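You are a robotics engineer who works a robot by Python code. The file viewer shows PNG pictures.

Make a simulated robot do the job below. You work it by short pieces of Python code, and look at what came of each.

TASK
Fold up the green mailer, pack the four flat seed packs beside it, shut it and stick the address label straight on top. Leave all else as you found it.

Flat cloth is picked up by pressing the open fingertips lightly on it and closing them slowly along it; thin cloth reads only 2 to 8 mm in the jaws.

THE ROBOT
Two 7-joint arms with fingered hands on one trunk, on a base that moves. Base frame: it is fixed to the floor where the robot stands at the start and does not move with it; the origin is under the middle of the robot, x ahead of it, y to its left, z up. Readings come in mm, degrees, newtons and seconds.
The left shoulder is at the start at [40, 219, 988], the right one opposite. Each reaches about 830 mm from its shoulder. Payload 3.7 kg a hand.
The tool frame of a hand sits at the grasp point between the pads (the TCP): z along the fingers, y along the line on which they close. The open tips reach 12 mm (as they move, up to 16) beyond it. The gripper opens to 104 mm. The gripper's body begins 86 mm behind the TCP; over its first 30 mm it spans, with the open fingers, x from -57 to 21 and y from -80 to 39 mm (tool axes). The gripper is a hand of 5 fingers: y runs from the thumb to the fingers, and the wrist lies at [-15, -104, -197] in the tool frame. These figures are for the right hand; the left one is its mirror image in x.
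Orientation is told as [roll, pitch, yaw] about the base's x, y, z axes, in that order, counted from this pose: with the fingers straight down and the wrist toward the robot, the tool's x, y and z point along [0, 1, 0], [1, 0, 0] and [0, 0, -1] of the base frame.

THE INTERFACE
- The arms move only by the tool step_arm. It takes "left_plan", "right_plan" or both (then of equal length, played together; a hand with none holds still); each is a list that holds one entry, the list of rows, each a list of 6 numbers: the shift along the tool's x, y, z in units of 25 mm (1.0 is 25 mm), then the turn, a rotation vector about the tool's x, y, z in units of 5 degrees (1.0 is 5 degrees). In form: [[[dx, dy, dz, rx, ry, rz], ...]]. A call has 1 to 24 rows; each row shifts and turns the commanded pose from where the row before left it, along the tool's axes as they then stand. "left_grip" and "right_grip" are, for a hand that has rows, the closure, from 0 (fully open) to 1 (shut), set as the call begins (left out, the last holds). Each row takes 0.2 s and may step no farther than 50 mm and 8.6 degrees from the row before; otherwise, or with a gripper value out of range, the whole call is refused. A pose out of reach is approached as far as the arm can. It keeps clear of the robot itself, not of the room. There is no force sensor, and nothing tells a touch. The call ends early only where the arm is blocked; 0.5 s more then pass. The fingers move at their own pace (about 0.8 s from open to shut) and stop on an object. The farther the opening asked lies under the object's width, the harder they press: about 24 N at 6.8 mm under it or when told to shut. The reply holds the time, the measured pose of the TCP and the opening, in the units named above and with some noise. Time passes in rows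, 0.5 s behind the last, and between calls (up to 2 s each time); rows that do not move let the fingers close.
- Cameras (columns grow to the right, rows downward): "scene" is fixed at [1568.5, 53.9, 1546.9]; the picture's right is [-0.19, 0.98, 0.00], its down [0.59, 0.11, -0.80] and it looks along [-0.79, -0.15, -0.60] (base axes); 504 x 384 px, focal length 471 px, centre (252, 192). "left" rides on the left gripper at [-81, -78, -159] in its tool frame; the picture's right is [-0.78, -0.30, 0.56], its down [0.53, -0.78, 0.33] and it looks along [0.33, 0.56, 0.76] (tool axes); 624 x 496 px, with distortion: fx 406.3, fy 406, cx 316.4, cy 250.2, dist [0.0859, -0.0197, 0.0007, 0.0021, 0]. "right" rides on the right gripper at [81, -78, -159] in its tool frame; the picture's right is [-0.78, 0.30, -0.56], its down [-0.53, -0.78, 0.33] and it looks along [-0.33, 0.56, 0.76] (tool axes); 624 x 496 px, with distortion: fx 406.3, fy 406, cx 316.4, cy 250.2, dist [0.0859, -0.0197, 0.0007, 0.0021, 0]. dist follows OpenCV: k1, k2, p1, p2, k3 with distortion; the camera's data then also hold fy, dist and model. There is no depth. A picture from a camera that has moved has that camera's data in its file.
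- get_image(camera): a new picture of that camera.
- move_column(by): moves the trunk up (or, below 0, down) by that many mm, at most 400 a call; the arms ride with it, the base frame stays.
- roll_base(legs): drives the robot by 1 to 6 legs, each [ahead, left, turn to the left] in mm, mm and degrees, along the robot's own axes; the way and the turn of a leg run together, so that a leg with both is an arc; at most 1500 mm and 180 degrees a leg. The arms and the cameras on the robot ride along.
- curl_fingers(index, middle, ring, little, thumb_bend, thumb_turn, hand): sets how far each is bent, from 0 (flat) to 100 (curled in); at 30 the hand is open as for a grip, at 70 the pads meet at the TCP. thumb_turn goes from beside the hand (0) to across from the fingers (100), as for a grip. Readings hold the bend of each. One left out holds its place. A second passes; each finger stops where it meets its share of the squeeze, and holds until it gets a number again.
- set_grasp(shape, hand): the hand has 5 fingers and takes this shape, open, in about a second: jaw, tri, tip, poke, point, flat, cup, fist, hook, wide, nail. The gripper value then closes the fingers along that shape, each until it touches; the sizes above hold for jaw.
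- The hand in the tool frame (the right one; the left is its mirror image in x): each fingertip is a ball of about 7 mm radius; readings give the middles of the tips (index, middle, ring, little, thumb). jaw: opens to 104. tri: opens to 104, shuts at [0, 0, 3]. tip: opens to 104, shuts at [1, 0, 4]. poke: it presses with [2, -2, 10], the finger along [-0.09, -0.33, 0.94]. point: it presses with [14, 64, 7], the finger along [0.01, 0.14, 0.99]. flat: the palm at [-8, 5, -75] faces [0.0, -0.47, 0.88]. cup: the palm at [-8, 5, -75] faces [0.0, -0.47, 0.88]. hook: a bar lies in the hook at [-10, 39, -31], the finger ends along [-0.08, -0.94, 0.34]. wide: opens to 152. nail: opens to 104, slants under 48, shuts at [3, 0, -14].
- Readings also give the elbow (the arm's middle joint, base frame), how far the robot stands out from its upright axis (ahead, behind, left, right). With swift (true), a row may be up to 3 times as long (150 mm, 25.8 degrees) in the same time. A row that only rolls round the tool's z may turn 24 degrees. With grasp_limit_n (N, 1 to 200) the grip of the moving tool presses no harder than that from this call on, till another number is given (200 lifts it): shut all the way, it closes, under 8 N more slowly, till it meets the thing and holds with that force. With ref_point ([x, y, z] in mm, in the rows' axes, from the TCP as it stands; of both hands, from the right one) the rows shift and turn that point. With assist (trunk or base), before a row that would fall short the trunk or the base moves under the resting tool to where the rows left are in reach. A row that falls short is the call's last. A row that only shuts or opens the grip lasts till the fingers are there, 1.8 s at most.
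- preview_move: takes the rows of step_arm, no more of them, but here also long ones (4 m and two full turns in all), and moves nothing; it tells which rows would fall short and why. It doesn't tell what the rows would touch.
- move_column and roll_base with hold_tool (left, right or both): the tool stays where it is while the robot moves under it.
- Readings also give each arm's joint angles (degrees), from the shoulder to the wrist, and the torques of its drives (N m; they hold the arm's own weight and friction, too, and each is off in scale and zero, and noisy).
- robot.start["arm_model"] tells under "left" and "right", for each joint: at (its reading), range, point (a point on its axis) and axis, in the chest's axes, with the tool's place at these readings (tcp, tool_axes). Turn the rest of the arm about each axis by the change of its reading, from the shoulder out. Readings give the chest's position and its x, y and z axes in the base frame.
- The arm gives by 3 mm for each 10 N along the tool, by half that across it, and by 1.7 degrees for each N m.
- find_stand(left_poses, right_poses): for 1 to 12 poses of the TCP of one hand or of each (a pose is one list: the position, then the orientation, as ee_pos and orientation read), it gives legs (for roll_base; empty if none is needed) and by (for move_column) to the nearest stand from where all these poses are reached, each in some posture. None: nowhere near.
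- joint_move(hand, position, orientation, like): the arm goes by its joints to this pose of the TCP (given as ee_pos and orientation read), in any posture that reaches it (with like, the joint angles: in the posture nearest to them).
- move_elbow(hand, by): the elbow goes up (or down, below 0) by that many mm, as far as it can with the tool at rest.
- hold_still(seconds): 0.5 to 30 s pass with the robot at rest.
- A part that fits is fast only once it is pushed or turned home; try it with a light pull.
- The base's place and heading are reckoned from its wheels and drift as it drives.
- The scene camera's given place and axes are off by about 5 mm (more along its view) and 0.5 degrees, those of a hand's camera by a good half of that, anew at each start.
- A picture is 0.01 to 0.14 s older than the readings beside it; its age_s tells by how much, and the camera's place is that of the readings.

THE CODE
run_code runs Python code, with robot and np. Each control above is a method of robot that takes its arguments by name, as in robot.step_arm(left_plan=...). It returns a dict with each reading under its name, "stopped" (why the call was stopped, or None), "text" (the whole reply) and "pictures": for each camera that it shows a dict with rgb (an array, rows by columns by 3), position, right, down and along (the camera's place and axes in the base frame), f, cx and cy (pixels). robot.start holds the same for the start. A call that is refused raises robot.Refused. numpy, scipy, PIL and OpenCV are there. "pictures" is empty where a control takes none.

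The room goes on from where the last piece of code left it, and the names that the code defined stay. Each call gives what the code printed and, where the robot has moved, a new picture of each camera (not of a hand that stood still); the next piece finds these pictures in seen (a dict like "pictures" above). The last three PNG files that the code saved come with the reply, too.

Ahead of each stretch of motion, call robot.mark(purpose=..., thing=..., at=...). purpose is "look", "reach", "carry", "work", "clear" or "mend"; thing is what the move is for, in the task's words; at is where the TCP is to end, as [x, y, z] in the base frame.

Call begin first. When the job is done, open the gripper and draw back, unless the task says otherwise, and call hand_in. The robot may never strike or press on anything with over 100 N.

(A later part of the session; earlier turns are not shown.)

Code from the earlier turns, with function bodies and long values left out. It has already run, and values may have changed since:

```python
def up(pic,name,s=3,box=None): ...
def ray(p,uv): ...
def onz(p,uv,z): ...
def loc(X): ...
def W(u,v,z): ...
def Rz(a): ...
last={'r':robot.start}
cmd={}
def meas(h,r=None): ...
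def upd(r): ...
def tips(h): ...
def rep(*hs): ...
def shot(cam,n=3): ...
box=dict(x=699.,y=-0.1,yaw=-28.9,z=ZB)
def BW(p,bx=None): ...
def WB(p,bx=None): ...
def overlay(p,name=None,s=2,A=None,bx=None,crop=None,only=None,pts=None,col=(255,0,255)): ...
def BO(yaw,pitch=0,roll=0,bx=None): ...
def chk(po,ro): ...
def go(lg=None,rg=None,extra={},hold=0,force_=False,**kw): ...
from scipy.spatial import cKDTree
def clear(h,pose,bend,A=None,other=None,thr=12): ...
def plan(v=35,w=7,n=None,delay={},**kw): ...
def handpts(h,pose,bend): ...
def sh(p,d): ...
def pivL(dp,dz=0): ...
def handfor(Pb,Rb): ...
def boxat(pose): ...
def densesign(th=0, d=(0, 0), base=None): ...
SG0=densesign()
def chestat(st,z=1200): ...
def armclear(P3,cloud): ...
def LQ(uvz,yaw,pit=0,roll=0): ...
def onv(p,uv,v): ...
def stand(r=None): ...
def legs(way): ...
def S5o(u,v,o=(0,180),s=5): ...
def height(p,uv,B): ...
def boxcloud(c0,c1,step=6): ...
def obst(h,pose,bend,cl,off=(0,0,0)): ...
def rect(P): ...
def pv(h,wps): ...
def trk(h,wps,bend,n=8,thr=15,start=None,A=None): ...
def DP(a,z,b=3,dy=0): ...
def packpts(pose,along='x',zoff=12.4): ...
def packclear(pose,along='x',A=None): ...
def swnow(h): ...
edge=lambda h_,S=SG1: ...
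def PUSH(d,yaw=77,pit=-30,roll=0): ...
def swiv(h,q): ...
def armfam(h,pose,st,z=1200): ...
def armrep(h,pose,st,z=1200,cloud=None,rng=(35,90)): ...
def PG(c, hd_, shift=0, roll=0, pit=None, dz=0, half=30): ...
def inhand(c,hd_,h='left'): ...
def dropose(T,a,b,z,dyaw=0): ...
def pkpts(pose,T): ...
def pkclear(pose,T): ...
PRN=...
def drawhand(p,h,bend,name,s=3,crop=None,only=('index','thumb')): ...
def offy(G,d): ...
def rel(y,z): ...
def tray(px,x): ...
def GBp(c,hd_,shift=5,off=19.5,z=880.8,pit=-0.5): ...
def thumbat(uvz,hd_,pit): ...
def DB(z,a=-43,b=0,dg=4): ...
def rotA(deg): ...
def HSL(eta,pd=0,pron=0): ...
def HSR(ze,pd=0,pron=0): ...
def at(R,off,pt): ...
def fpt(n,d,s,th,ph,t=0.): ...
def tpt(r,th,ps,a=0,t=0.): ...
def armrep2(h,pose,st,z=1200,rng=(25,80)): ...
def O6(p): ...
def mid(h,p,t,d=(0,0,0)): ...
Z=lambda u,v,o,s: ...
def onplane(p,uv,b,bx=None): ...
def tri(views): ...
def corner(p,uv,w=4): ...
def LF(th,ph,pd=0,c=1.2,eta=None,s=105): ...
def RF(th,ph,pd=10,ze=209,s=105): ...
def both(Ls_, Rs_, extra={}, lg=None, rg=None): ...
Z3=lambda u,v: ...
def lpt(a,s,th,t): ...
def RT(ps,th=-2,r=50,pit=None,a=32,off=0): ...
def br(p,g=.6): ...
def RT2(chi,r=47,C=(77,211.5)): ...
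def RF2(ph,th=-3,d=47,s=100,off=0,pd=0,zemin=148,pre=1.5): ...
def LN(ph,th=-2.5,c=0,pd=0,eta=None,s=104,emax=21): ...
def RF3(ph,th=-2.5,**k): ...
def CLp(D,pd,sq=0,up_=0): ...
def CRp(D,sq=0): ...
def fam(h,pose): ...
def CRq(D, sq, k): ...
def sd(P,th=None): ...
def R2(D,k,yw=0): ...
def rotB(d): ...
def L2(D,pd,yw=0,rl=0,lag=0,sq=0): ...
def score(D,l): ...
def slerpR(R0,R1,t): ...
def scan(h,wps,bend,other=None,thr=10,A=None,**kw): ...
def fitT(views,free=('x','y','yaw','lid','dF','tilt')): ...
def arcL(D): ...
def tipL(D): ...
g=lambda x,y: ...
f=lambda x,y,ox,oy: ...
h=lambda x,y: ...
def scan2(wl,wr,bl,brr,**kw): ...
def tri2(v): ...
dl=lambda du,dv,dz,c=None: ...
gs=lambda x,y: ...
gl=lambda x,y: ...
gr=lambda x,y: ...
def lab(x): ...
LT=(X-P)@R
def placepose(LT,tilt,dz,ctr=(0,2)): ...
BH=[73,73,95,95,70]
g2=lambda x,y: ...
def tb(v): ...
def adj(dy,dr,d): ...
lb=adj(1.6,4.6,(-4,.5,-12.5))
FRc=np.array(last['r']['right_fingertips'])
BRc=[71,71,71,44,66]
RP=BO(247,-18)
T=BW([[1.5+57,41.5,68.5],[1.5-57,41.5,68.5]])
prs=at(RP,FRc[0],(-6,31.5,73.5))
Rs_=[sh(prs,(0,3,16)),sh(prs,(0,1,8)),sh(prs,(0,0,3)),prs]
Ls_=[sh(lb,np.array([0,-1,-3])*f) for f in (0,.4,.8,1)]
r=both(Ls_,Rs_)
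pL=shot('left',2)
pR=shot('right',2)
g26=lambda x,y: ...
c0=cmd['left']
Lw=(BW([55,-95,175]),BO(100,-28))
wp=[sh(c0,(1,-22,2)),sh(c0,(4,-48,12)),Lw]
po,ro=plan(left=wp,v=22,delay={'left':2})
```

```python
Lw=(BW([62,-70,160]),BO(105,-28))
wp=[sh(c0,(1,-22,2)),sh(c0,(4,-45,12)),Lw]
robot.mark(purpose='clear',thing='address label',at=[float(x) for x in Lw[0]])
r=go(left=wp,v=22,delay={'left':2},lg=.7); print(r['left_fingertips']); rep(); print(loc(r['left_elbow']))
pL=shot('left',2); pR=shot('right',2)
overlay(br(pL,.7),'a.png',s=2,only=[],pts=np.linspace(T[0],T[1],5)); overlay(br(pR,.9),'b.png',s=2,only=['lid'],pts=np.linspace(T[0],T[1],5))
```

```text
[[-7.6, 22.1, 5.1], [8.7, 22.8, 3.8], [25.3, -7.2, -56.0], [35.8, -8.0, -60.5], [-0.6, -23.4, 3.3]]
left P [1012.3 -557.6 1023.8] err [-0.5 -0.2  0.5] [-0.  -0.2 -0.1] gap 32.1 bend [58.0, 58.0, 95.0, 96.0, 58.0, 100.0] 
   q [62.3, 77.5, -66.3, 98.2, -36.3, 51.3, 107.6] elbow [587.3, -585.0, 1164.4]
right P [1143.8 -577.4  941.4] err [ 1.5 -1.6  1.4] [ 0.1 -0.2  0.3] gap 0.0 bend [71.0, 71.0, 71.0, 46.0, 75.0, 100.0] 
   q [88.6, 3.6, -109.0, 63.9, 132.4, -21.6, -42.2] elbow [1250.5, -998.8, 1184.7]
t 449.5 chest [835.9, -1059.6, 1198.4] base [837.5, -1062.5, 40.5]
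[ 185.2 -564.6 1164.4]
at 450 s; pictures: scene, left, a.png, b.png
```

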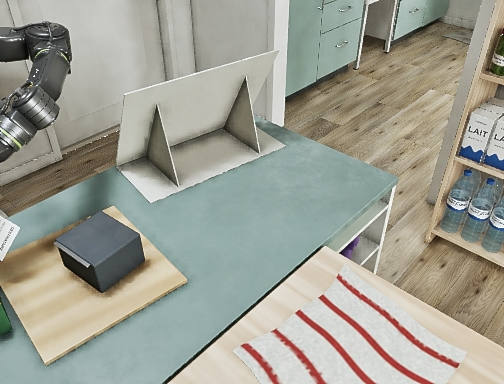

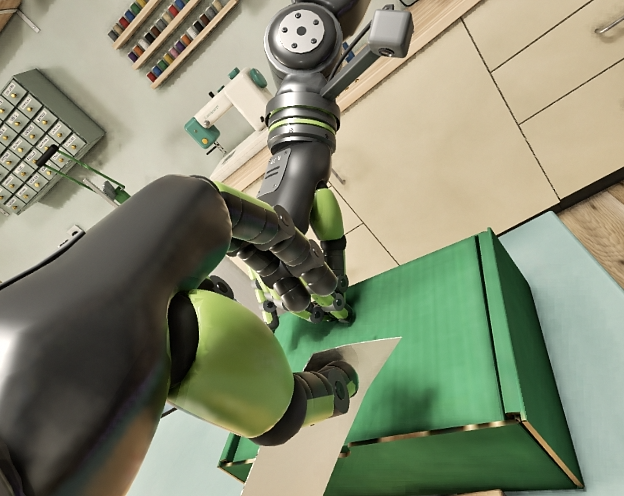

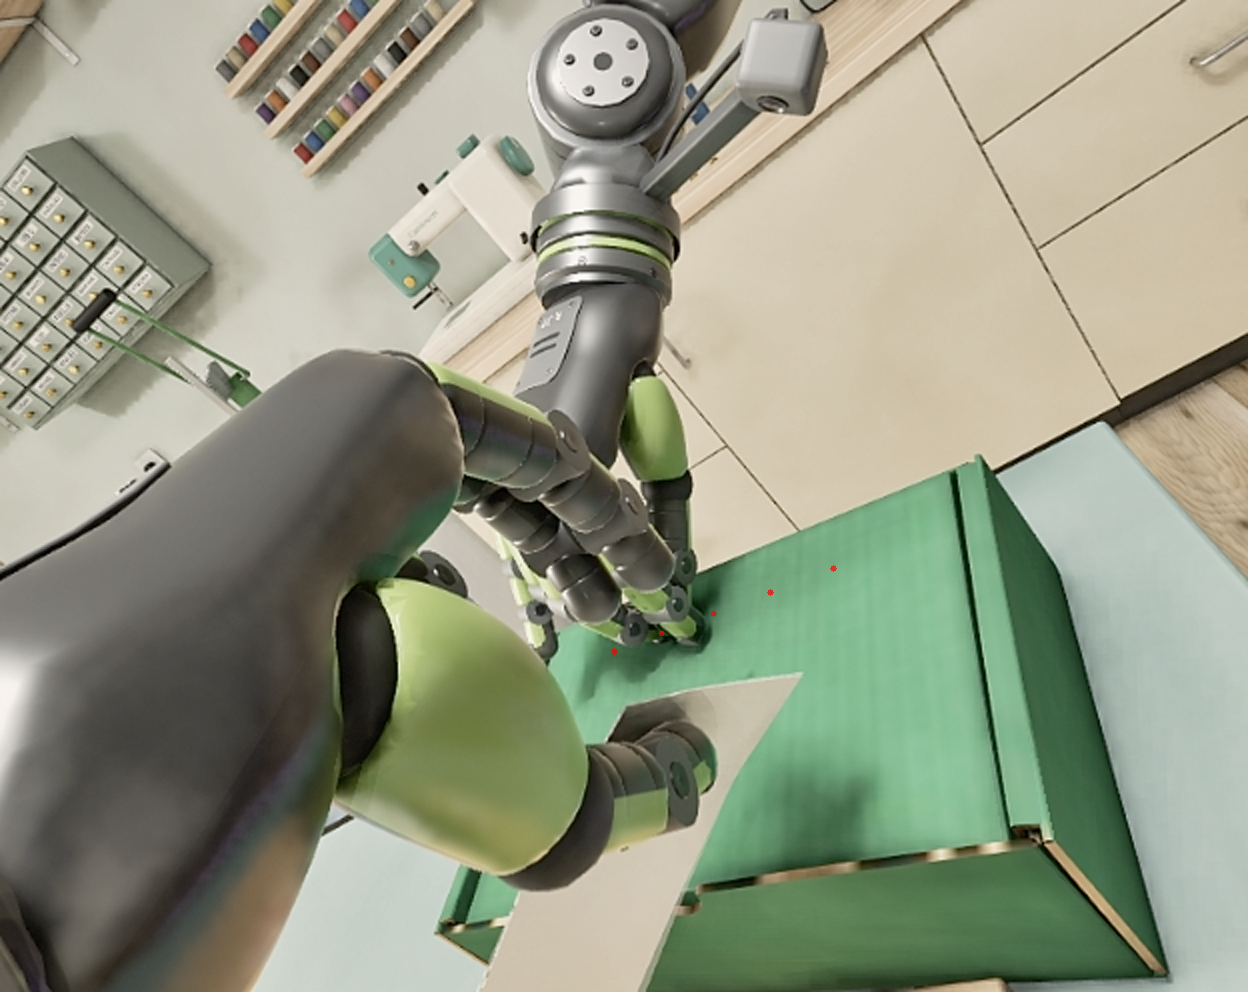

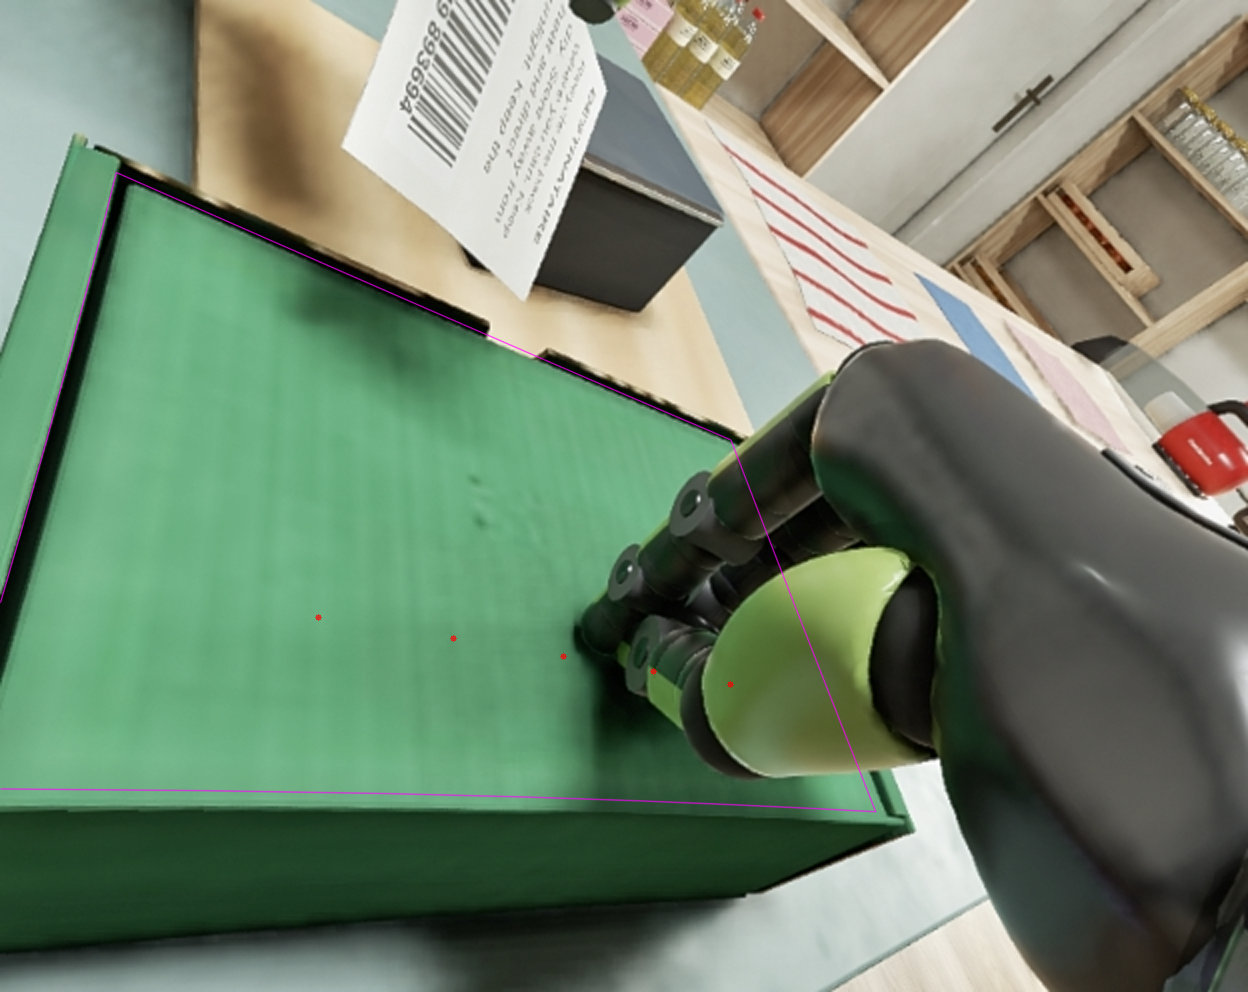

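```python
pS=shot('scene',4); pS2=dict(pS); pS2['position']=np.array(pS['position'])+W(-18,20,0)-W(0,0,0)
up(pS,'a.png',9,(0,190,70,290)); up(pR,'b.png',5,(150,0,340,170)); up(br(pL,.8),'c.png',4,(210,300,430,496))
print('front far',tb([(pL,g2(802,673)),(pR,g2(342,147))]))
print(WB(tips('left')))
```

```text
front far (array([ 73.8, -44.1, 110.3]), [[-2.8, -0.1], [-3.8, -0.0]])
[[  64.2  -47.1  166.4]
 [  48.5  -51.3  167.9]
 [  46.5 -108.4  206.5]
 [  37.1 -113.8  210.1]
 [  67.9  -88.5  146.5]]
at 450 s; pictures: a.png, b.png, c.png
```

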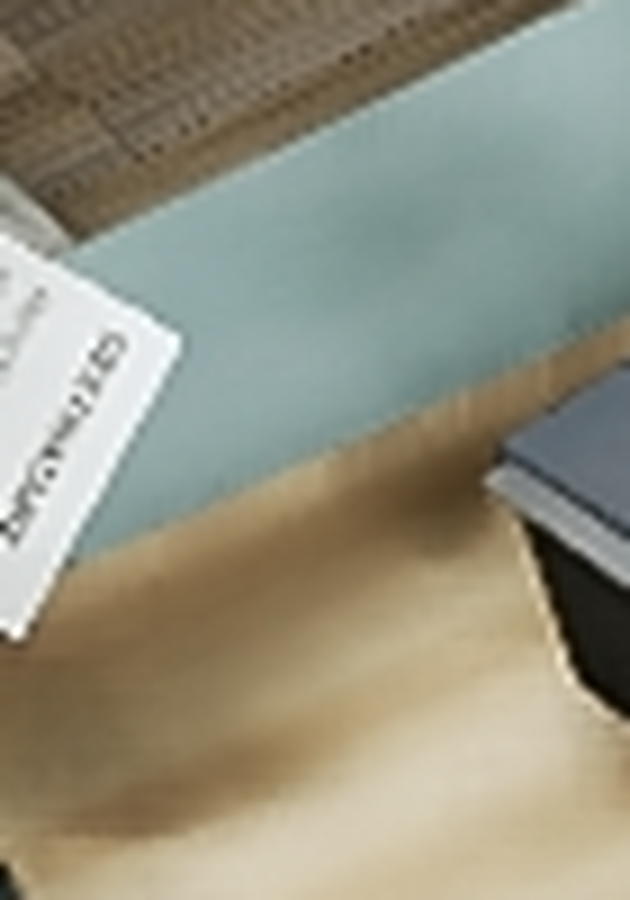

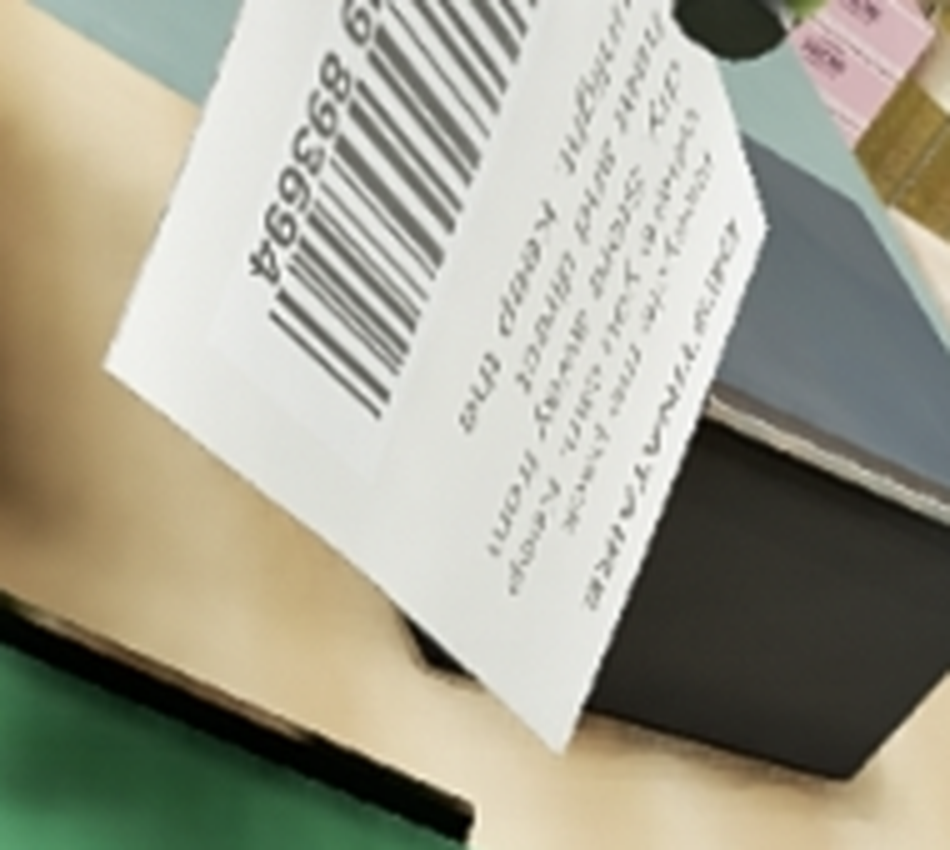

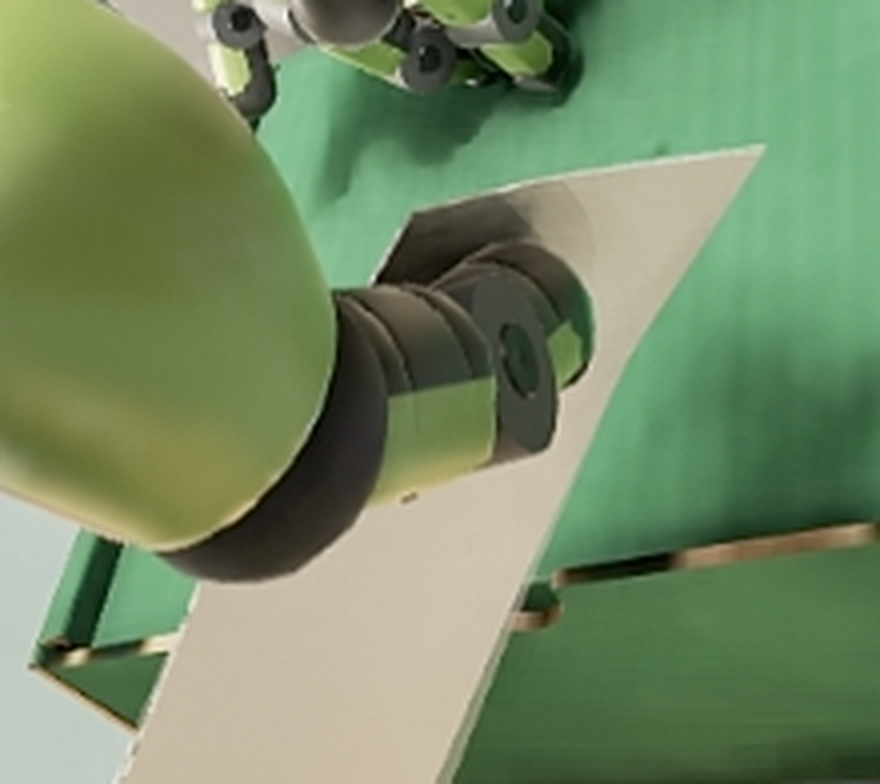

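```python
gs=lambda x,y:(x/9-.5,y/9+190-.5); gr=lambda x,y:(x/5+150-.5,y/5-.5); gl=lambda x,y:(x/4+210-.5,y/4+300-.5)
FF=tri([(pL,gl(765,145)),(pR,gr(104,366))]); RF=tri([(pS2,gs(22,640)),(pR,gr(561,755))]); RN=tri([(pS2,gs(182,343)),(pR,gr(768,228))])
print(tb([(pS2,gs(22,640)),(pR,gr(561,755))]),tb([(pS2,gs(182,343)),(pR,gr(768,228))]))
o,v=ray(pL,gl(413,213)); v=v/np.linalg.norm(v); c=[(t,np.linalg.norm(o+v*t-FF)) for t in np.arange(140,200,5)]; print([(t,round(d)) for t,d in c])
t=min(np.arange(130,200,.5),key=lambda t:abs(np.linalg.norm(o+v*t-FF)-75.5)); FN=o+v*t
X=np.array([FN,FF,RF,RN]); print(WB(X),[round(np.linalg.norm(X[i]-X[(i+1)%4]),1) for i in range(4)],np.linalg.norm(X[0]-X[2]),np.linalg.norm(X[1]-X[3]))
P,R=meas('left'); LT2=(X-P)@R; print(LT2.round(1)); print(LT.round(1)); print(last['r']['left_fingertips'])
```

```text
(array([ -12.6, -101.9,   61.6]), [[-0.3, 0.9], [-0.3, -2.5]]) (array([ -15.8, -149.7,  119.4]), [[-0.0, 0.5], [0.0, -1.4]])
[(np.int64(140), 102), (np.int64(145), 98), (np.int64(150), 93), (np.int64(155), 89), (np.int64(160), 85), (np.int64(165), 81), (np.int64(170), 77), (np.int64(175), 73), (np.int64(180), 69), (np.int64(185), 66), (np.int64(190), 63), (np.int64(195), 59)]
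[[  72.8  -93.5  167.4]
 [  74.   -44.   110.5]
 [ -12.6 -101.9   61.6]
 [ -15.8 -149.7  119.4]] [np.float64(75.4), np.float64(115.1), np.float64(75.1), np.float64(115.4)] 136.2735386194796 139.03041106550688
[[ -4.  -18.9 -18. ]
 [-18.   -3.9  54.6]
 [ 80.6 -56.8  81.9]
 [ 96.  -69.6   9.5]]
[[ -9.6  -9.4 -19.4]
 [ -9.1   4.   55.4]
 [104.   -9.9  57.2]
 [103.5 -23.3 -17.6]]
[[-7.6, 22.1, 5.1], [8.7, 22.8, 3.8], [25.3, -7.2, -56.0], [35.8, -8.0, -60.5], [-0.6, -23.4, 3.3]]
at 450 s; pictures: none, as the robot has not moved
```

```python
c0=cmd['left']; cR=cmd['right']
H2=(BW([50,-22,185]),BO(95,-48)); m1=(BW([58,-58,188]),slerpR(c0[1],H2[1],.5))
Rh=sh(cR,(-8,22,42))
G2=np.array([LT2[0]+(LT2[1]-LT2[0])*i+(LT2[3]-LT2[0])*j for i in np.linspace(0,1,5) for j in np.linspace(0,1,7)])
po,ro=plan(left=[m1,H2],right=[sh(cR,(0,2,14)),Rh],v=20); print(chk(po,ro))
for l,p in zip(po['left'],po['right']):
    X=WB(l[0]+G2@l[1].T); Xr,rr,_=handpts('right',p,BRc); i=X[:,2].argmin()
    print(WB(l[0]).round(0),clear('left',l,[58,58,95,95,58],None,(p,BRc),10),obst('left',l,[60]*5,SG0)[1],'lowest',X[i].round(0),'to R',round((cKDTree(X).query(WB(Xr))[0]-rr).min()))
```

```text
(5, ['every row is in reach'])
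[ 61. -68. 171.] [] 94 lowest [-17. -92.  72.] to R 83
[ 59. -61. 187.] [] 90 lowest [-22. -72.  88.] to R 71
[ 56. -50. 188.] [] 93 lowest [-26. -50.  90.] to R 61
[ 52. -33. 187.] [] 106 lowest [-31. -21.  90.] to R 48
[ 50. -22. 185.] [] 117 lowest [-34.  -5.  90.] to R 42
at 450 s; pictures: scene
```

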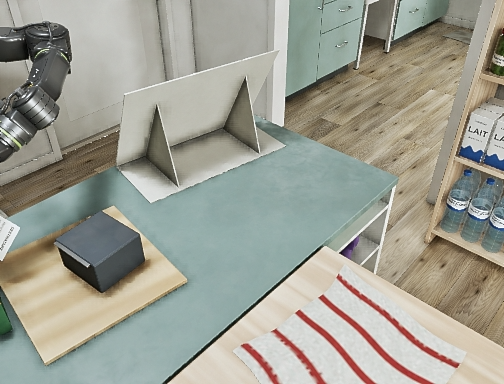

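```python
Rh=sh(cR,(-6,72,45)); m1=(BW([59,-64,190]),slerpR(c0[1],H2[1],.4))
robot.mark(purpose='mend',thing='address label',at=[float(x) for x in H2[0]])
r=go(left=[m1,H2],right=[sh(cR,(0,3,16)),Rh],v={'left':13,'right':20},w=4)
pL0=shot('left',1); pR0=shot('right',1)
r=upd(robot.curl_fingers(index=74,middle=74,thumb_bend=69,hand='left')); print(r['left_bend'],r['left_fingertips']); rep()
pL=shot('left',2); pR=shot('right',2)
up(br(pL,.7),'a.png',2); up(br(pR,.9),'b.png',2); up(pR0,'c.png',1.3)
```

```text
[74.0, 74.0, 95.0, 96.0, 70.0, 100.0] [[-4.4, -4.3, -1.8], [11.0, -0.8, -3.3], [25.3, -7.2, -56.0], [35.8, -8.0, -60.5], [-0.3, -14.8, 4.1]]
left P [1056.  -581.  1046.9] err [-0.3 -0.2 -1.4] [ 0.   0.1 -0.3] gap 0.0 bend [74.0, 74.0, 95.0, 96.0, 70.0, 100.0] 
   q [54.9, 67.0, -60.6, 86.9, -16.4, 60.5, 88.0] elbow [633.6, -575.3, 1131.2]
right P [1200.3 -619.4  985.3] err [0.8 0.5 0.3] [ 0.1 -0.2  0.3] gap 0.0 bend [71.0, 71.0, 71.0, 46.0, 75.0, 100.0] 
   q [92.1, 14.6, -105.9, 70.6, 133.7, -27.4, -45.1] elbow [1286.6, -1050.4, 1209.9]
t 453.4 chest [838.3, -1058.3, 1202.2] base [837.5, -1062.5, 40.5]
at 453 s; pictures: scene, right, left, a.png, b.png, c.png
```

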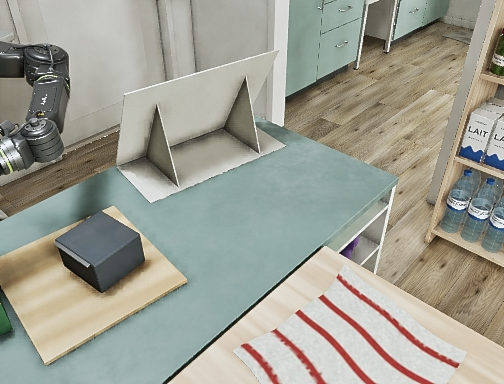

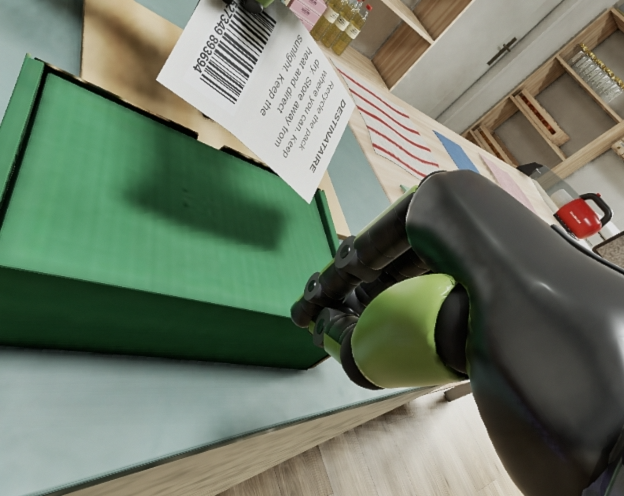

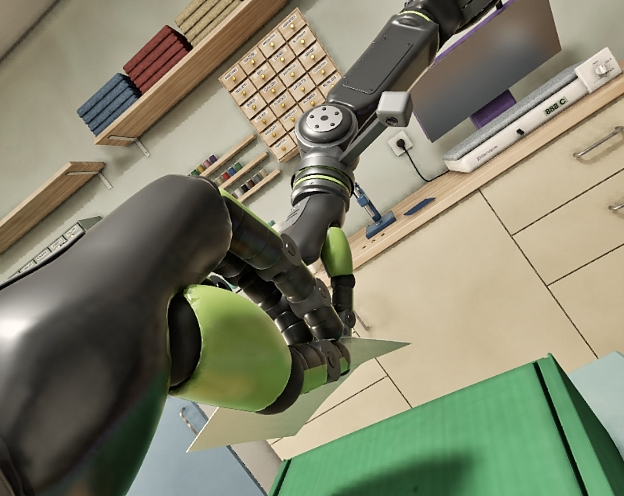

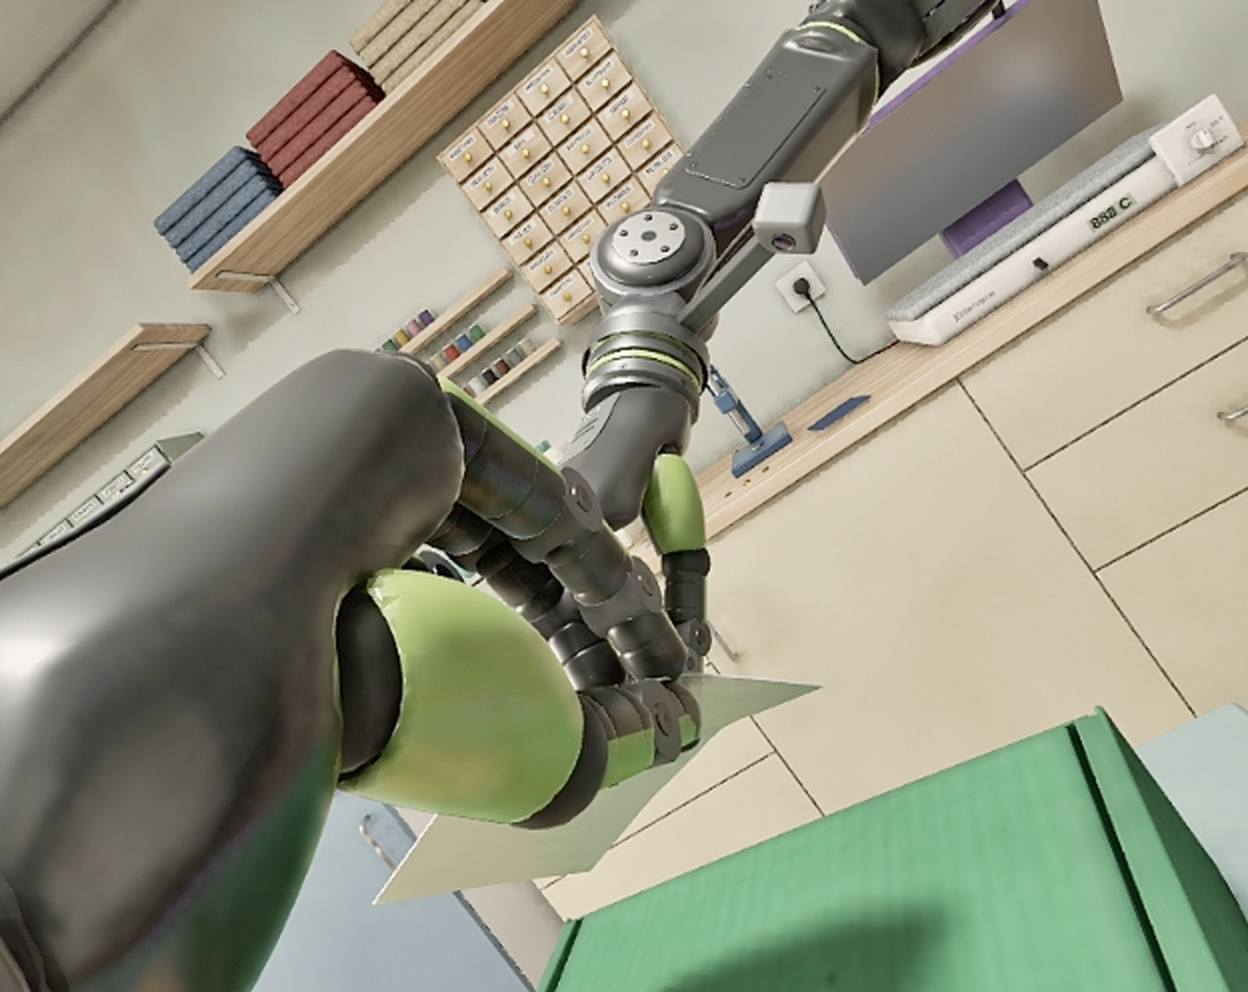

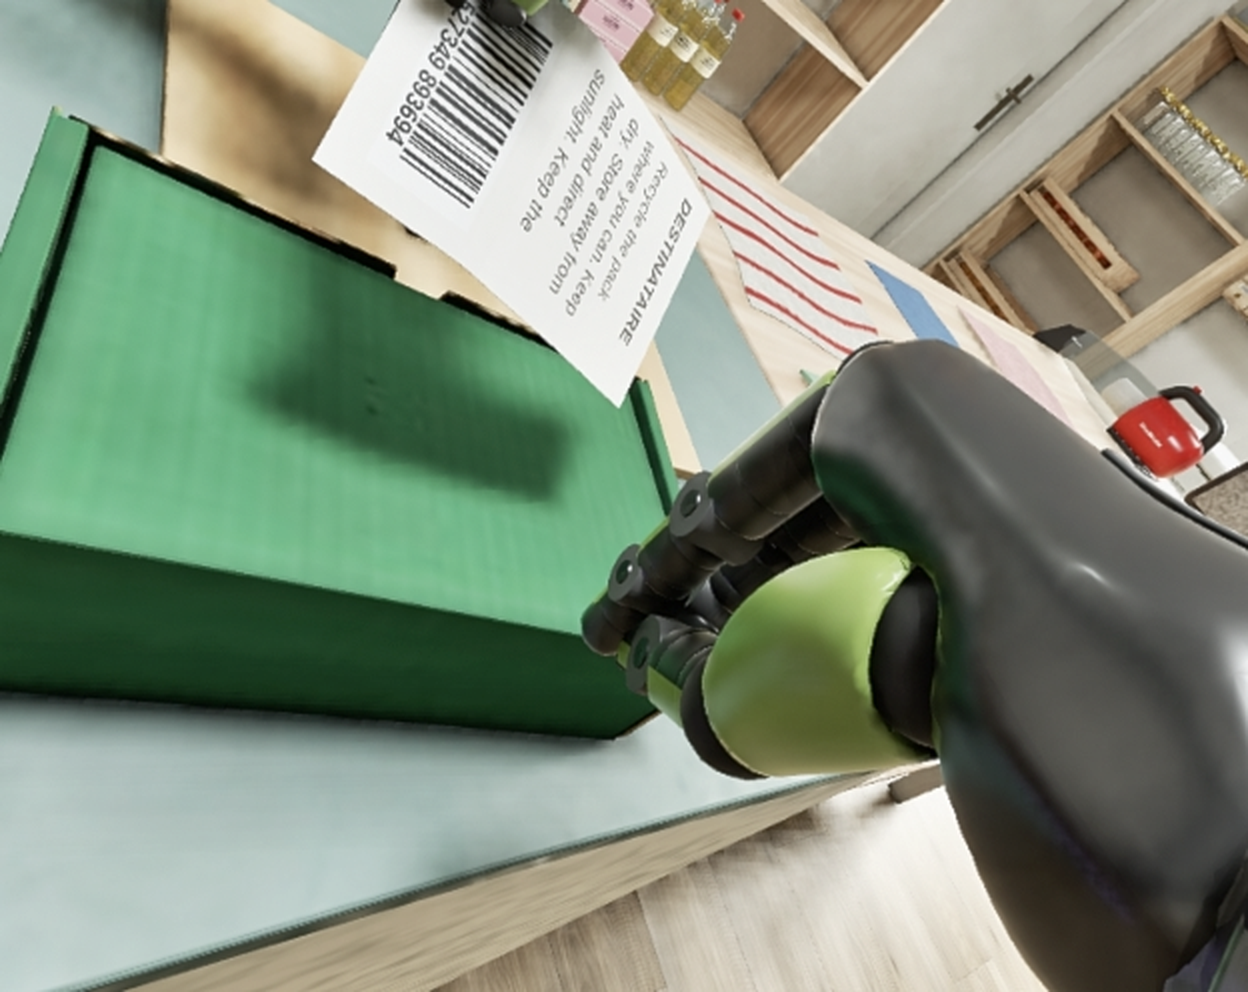

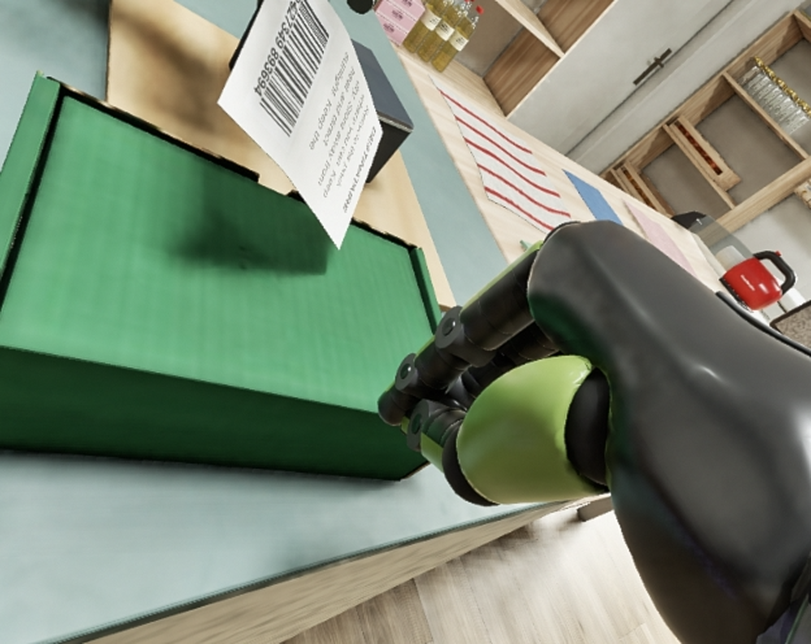

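```python
obsC=[((822,687),(313,158)),((590,871),(618,407)),((372,905),(710,210))]
Q=[tri([(pL,g2(*a_)),(pR,g2(*b_))]) for a_,b_ in obsC]; print([tb([(pL,g2(*a_)),(pR,g2(*b_))]) for a_,b_ in obsC])
X=np.array([Q[0]+Q[2]-Q[1],*Q]); print(WB(X),[round(np.linalg.norm(X[i]-X[(i+1)%4]),1) for i in range(4)])
P,R=meas('left'); LT3=(X-P)@R; print(LT3.round(1))
print('R',[WB(onz(pR,g2(*u),863.3+70)).round(1) for u in [(55,107),(648,382),(0,532),(300,584),(580,635)]])
print('L',[WB(onz(pL,g2(*u),863.3+67)).round(1) for u in [(1100,707),(570,918)]])
for tilt in (18,22,26):
    p=placepose(LT3,tilt,0,(0,3)); print(tilt,WB(p[0]),(Rz(box['yaw']).T@p[1]).round(2).tolist(),clear('left',p,BH,thr=15),obst('left',p,BH,PRN),pv('left',[p])[1],WB(p[0]+p[1]@[0,-14.8,4]))
```

```text
[(array([ 68.1,  13. , 140.1]), [[-0.9, 0.0], [-1.1, 0.0]]), (array([-40.8,  20.7, 114.5]), [[-0.1, -0.0], [-0.1, 0.0]]), (array([-56. , -35.4, 163.7]), [[0.5, 0.3], [0.4, -0.3]])]
[[ 52.9 -43.2 189.3]
 [ 68.1  13.  140.1]
 [-40.8  20.7 114.5]
 [-56.  -35.4 163.7]] [np.float64(76.2), np.float64(112.1), np.float64(76.2), np.float64(112.1)]
[[ -0.8 -10.  -19.6]
 [-20.5  -9.8  54. ]
 [ 87.4 -17.5  83.5]
 [107.1 -17.7   9.9]]
R [array([113.6, -66.4,  70. ]), array([-115.5,  -65. ,   70. ]), array([99.6, 79.3, 70. ]), array([41. , 79.4, 70. ]), array([-46.5,  79.7,  70. ])]
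L [array([116.1,  73.9,  67. ]), array([-115.9,   76.5,   67. ])]
18 [ 51.2 -10.5  96.1] [[-0.96, 0.07, -0.26], [-0.23, 0.31, 0.92], [0.14, 0.95, -0.28]] ['thumb1~F -3', 'thumb1~lid -1', 'thumb1~tuck -1', 'wrist~counter 6'] ('wrist', 41) ['every row is in reach'] [ 49.1 -11.4  80.9]
22 [51.2 -8.4 99.6] [[-0.96, 0.07, -0.26], [-0.22, 0.38, 0.9], [0.16, 0.92, -0.35]] ['thumb1~F 4', 'thumb1~lid 6', 'thumb1~tuck 7'] ('wrist', 41) ['every row is in reach'] [ 49.1 -10.4  84.6]
26 [ 51.2  -6.1 103. ] [[-0.96, 0.07, -0.26], [-0.21, 0.44, 0.87], [0.18, 0.9, -0.41]] ['thumb1~F 12', 'thumb1~lid 13', 'thumb1~tuck 14'] ('wrist', 43) ['every row is in reach'] [49.1 -9.1 88.1]
at 453 s; pictures: scene
```

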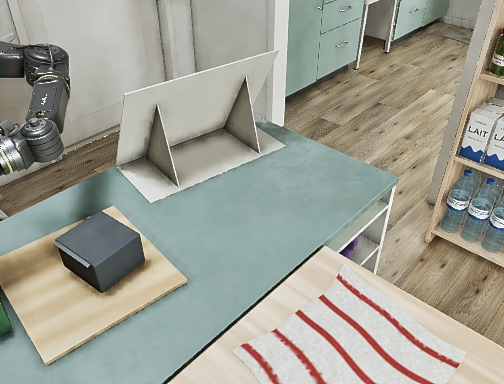

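```python
pb_=placepose(LT3,27,-2.5,(-.5,5)); pa_=placepose(LT3,27,16,(-.5,5))
prs=at(RP,FRc[0],(-8,27,73)); hv=sh(prs,(0,10,30))
po,ro=plan(left=[pa_,sh(pb_,(0,0,6)),pb_],right=[hv],v={'left':12,'right':20},w=4,delay={'right':4}); print(chk(po,ro))
G3=np.array([LT3[0]+(LT3[1]-LT3[0])*i+(LT3[3]-LT3[0])*j for i in np.linspace(0,1,7) for j in np.linspace(0,1,10)])
for l,p in zip(po['left'],po['right']):
    X=WB(l[0]+G3@l[1].T); Xr,rr,_=handpts('right',p,BRc); i=X[:,2].argmin()
    print(WB(l[0]).round(0),clear('left',l,BH,None,(p,BRc),8),'lowest',X[i].round(0),'to R',round((cKDTree(X).query(WB(Xr))[0]-rr).min()))
```

```text
(9, ['every row is in reach'])
[ 50. -19. 180.] [] lowest [-43.  24. 114.] to R 64
[ 50. -15. 170.] [] lowest [-46.  30. 109.] to R 60
[ 50. -11. 160.] [] lowest [-48.  35. 103.] to R 58
[ 51.  -7. 149.] [] lowest [-51.  39.  98.] to R 57
[ 51.  -5. 139.] [] lowest [-53.  41.  93.] to R 50
[ 51.  -4. 128.] [] lowest [-55.  43.  88.] to R 37
[ 51.  -4. 118.] [] lowest [56. 43. 82.] to R 28
[ 51.  -4. 107.] [] lowest [56. 43. 71.] to R 26
[ 51.  -4. 101.] [] lowest [56. 43. 66.] to R 26
at 453 s; pictures: scene
```

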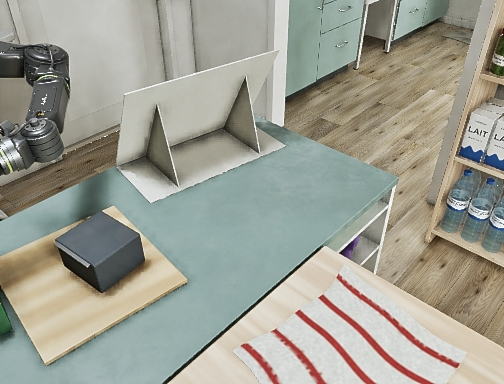

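```python
pc_=sh(pb_,(0,0,5))
robot.mark(purpose='mend',thing='address label',at=[float(x) for x in pc_[0]])
r=go(left=[pa_,pc_],right=[hv],v={'left':12,'right':20},w=4,delay={'right':4}); print(r['left_fingertips']); rep()
pL=shot('left',2); pR=shot('right',2)
T=BW([[56.5,43,68.5],[-57.5,43,68.5]])
overlay(br(pL,.7),'a.png',s=2,only=[],pts=np.linspace(T[0],T[1],5)); overlay(br(pR,.9),'b.png',s=2,only=['lid'],pts=np.linspace(T[0],T[1],5))
```

```text
[[-3.7, -3.8, -2.5], [10.6, -1.8, -3.6], [25.3, -7.2, -56.0], [35.8, -8.0, -60.5], [1.3, -14.7, 3.8]]
left P [1068.2 -594.9  969.2] err [-1.3 -1.1 -0.4] [-0.1 -0.   0.2] gap 0.0 bend [75.0, 74.0, 95.0, 96.0, 70.0, 100.0] 
   q [33.2, 58.5, -52.1, 80.8, -1.5, 62.4, 53.2] elbow [635.5, -597.6, 1060.4]
right P [1147.5 -578.8  969.4] err [-0.2 -0.8 -0.1] [ 0.1 -0.2  0.2] gap 0.0 bend [71.0, 71.0, 71.0, 46.0, 75.0, 100.0] 
   q [90.7, 4.8, -107.5, 65.4, 130.3, -23.5, -39.1] elbow [1253.4, -1005.4, 1199.9]
t 455.9 chest [838.1, -1058.3, 1202.2] base [837.5, -1062.5, 40.5]
at 456 s; pictures: scene, right, left, a.png, b.png
```

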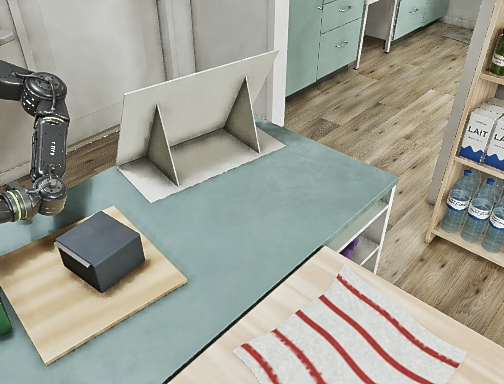

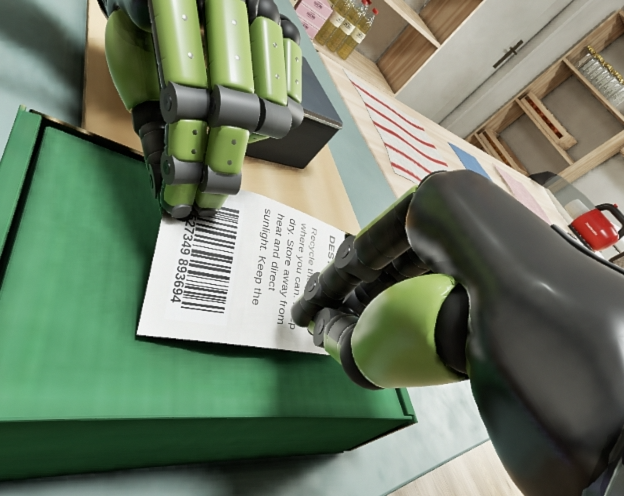

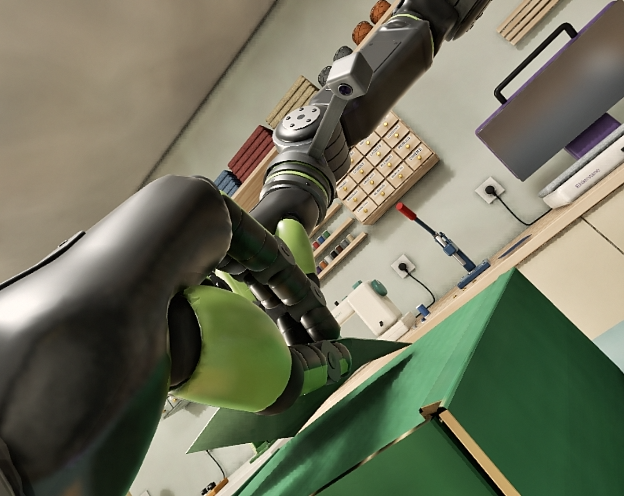

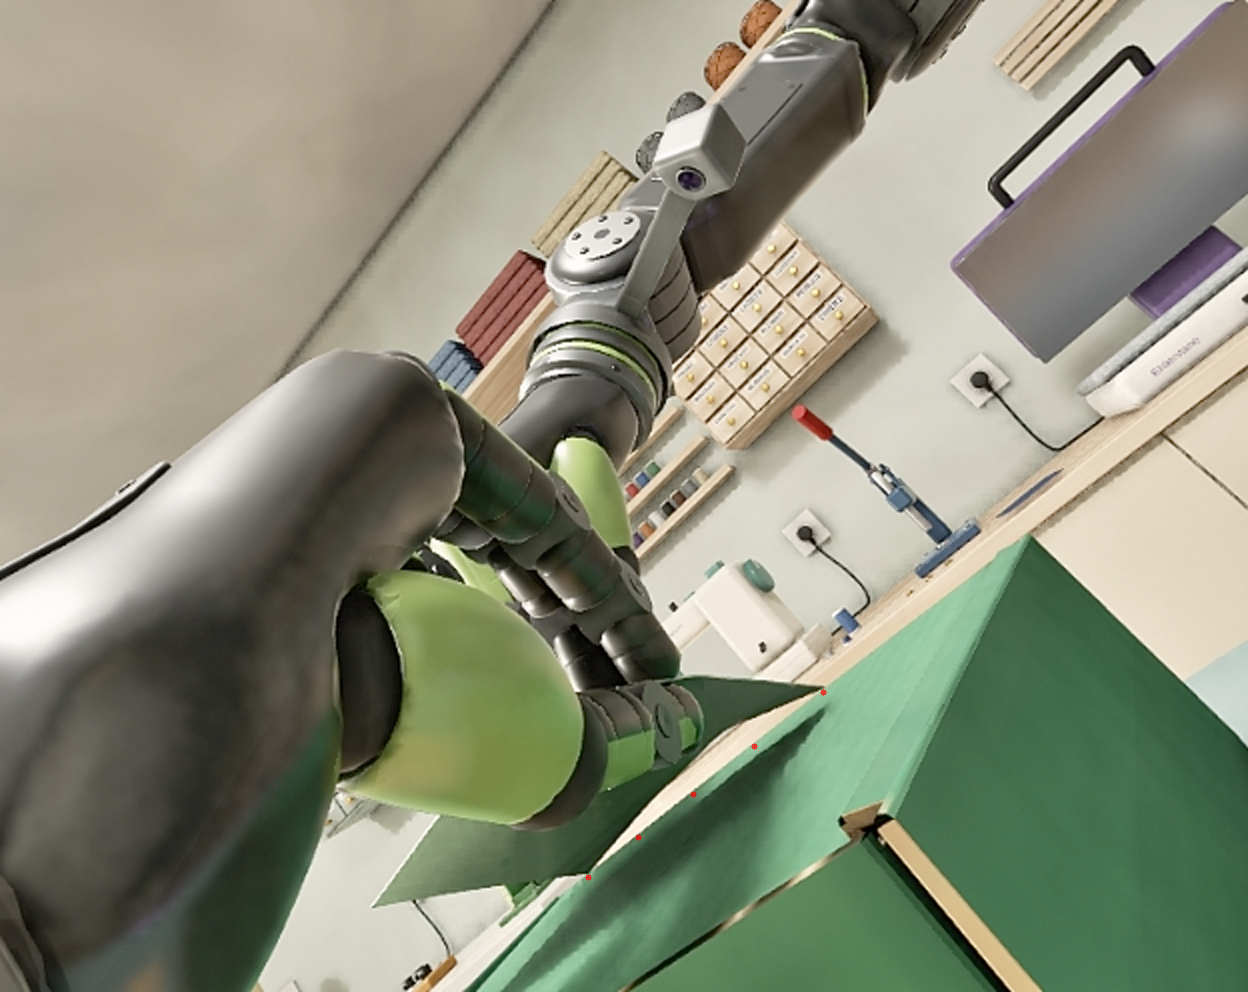

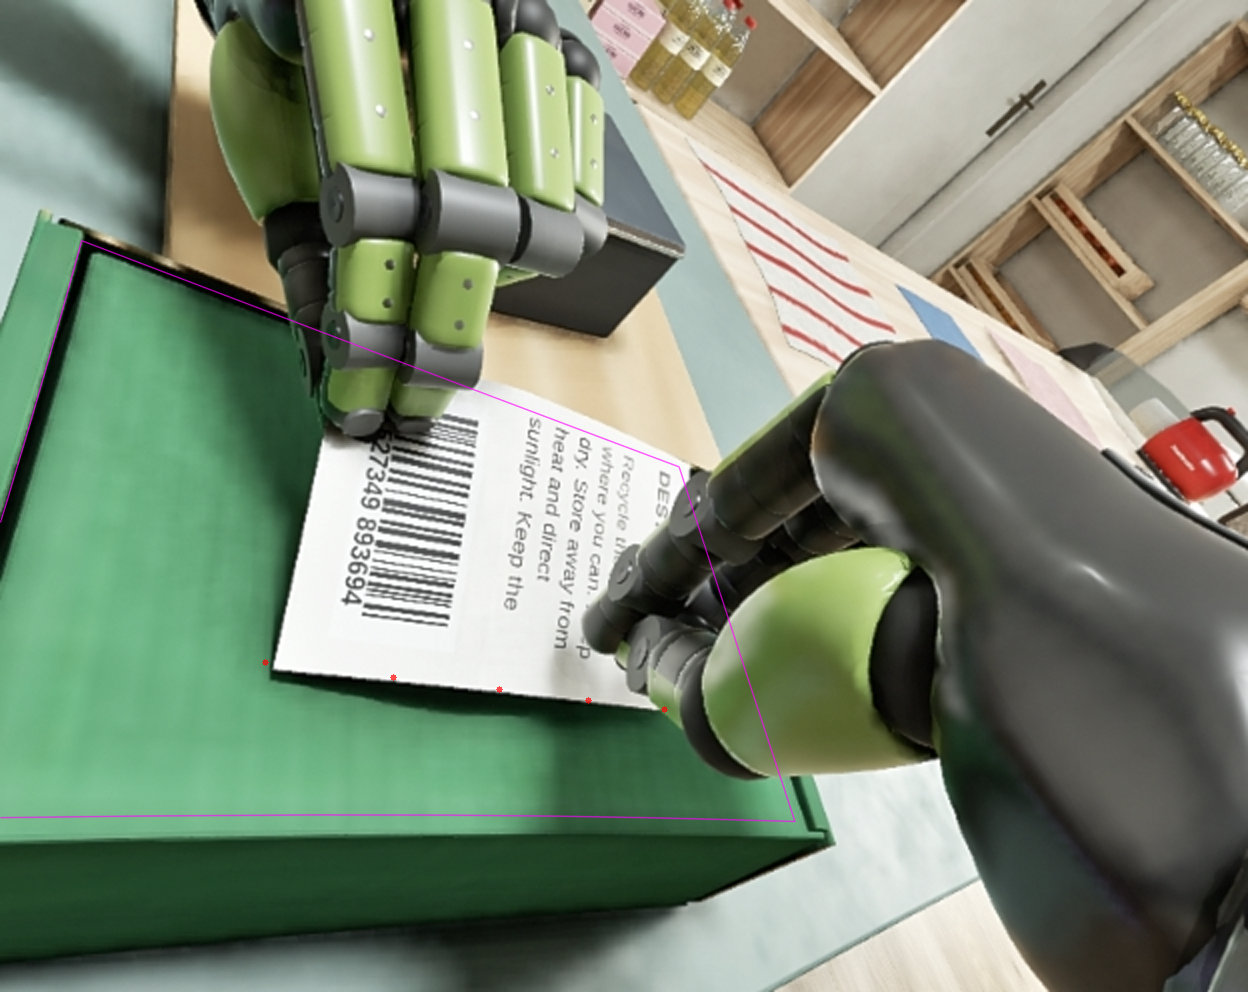

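```python
c0=cmd['left']; prs=at(RP,FRc[0],(-8,27,71.5))
Rs_=[sh(prs,(0,6,22)),sh(prs,(0,3,14)),sh(prs,(0,1,8)),sh(prs,(0,0,3.5)),prs,prs]
Ls_=[sh(c0,d) for d in [(0,0,-3),(0,0,-5.5),(0,1,-7.5),(0,2.5,-9),(0,2.5,-9),(0,2.5,-9)]]
print(clear('right',prs,BRc,None,(Ls_[-1],BH),10),clear('left',Ls_[-1],BH,thr=12))
robot.mark(purpose='work',thing='address label',at=[float(x) for x in prs[0]])
r=both(Ls_,Rs_); print(r['left_fingertips'],r['right_fingertips']); rep(); print(WB(tips('right')),WB(tips('left')))
pL=shot('left',2); pR=shot('right',2)
overlay(br(pL,.7),'a.png',s=3,only=[],pts=np.linspace(T[0],T[1],5),crop=(150,260,520,496)); overlay(br(pR,.9),'b.png',s=2,only=['lid'],pts=np.linspace(T[0],T[1],5))
```

```text
['thumb2~lid -9'] ['thumb1~F 9', 'thumb1~lid 8', 'thumb1~tuck 11']
[[-3.7, -3.8, -2.5], [10.6, -1.8, -3.6], [25.3, -7.2, -56.0], [35.8, -8.0, -60.5], [0.0, -14.9, 3.9]] [[7.5, 0.8, 3.0], [-11.0, 2.8, 3.4], [-27.1, 3.4, 0.3], [-43.2, 40.2, -11.2], [-1.3, 3.1, 0.0]]
left P [1070.7 -596.2  962.7] err [-0.7 -0.7  2.1] [-0.1  0.   0.1] gap 0.0 bend [75.0, 74.0, 95.0, 96.0, 70.0, 100.0] 
   q [33.1, 57.7, -52.4, 80.0, -1.8, 62.5, 52.8] elbow [641.8, -599.4, 1054.1]
right P [1139.2 -570.4  942.3] err [-1.1  0.9  4.3] [ 0.4 -0.  -0. ] gap 0.0 bend [71.0, 71.0, 71.0, 45.0, 75.0, 100.0] 
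   q [88.2, 2.2, -108.9, 62.2, 132.9, -21.7, -42.4] elbow [1242.4, -992.7, 1186.8]
t 457.6 chest [836.6, -1060.1, 1199.5] base [837.5, -1062.5, 40.5]
[[ -7.3  27.8  76.4]
 [-25.1  33.2  76.7]
 [-39.7  39.8  79.9]
 [-66.7  17.3 102.4]
 [-15.8  30.1  80. ]] [[ 55.7  -4.1  96.4]
 [ 42.3  -7.1 101.2]
 [ 41.7 -58.  121.3]
 [ 32.7 -64.4 124.3]
 [ 49.7  -4.4  84.5]]
at 458 s; pictures: scene, right, left, a.png, b.png
```

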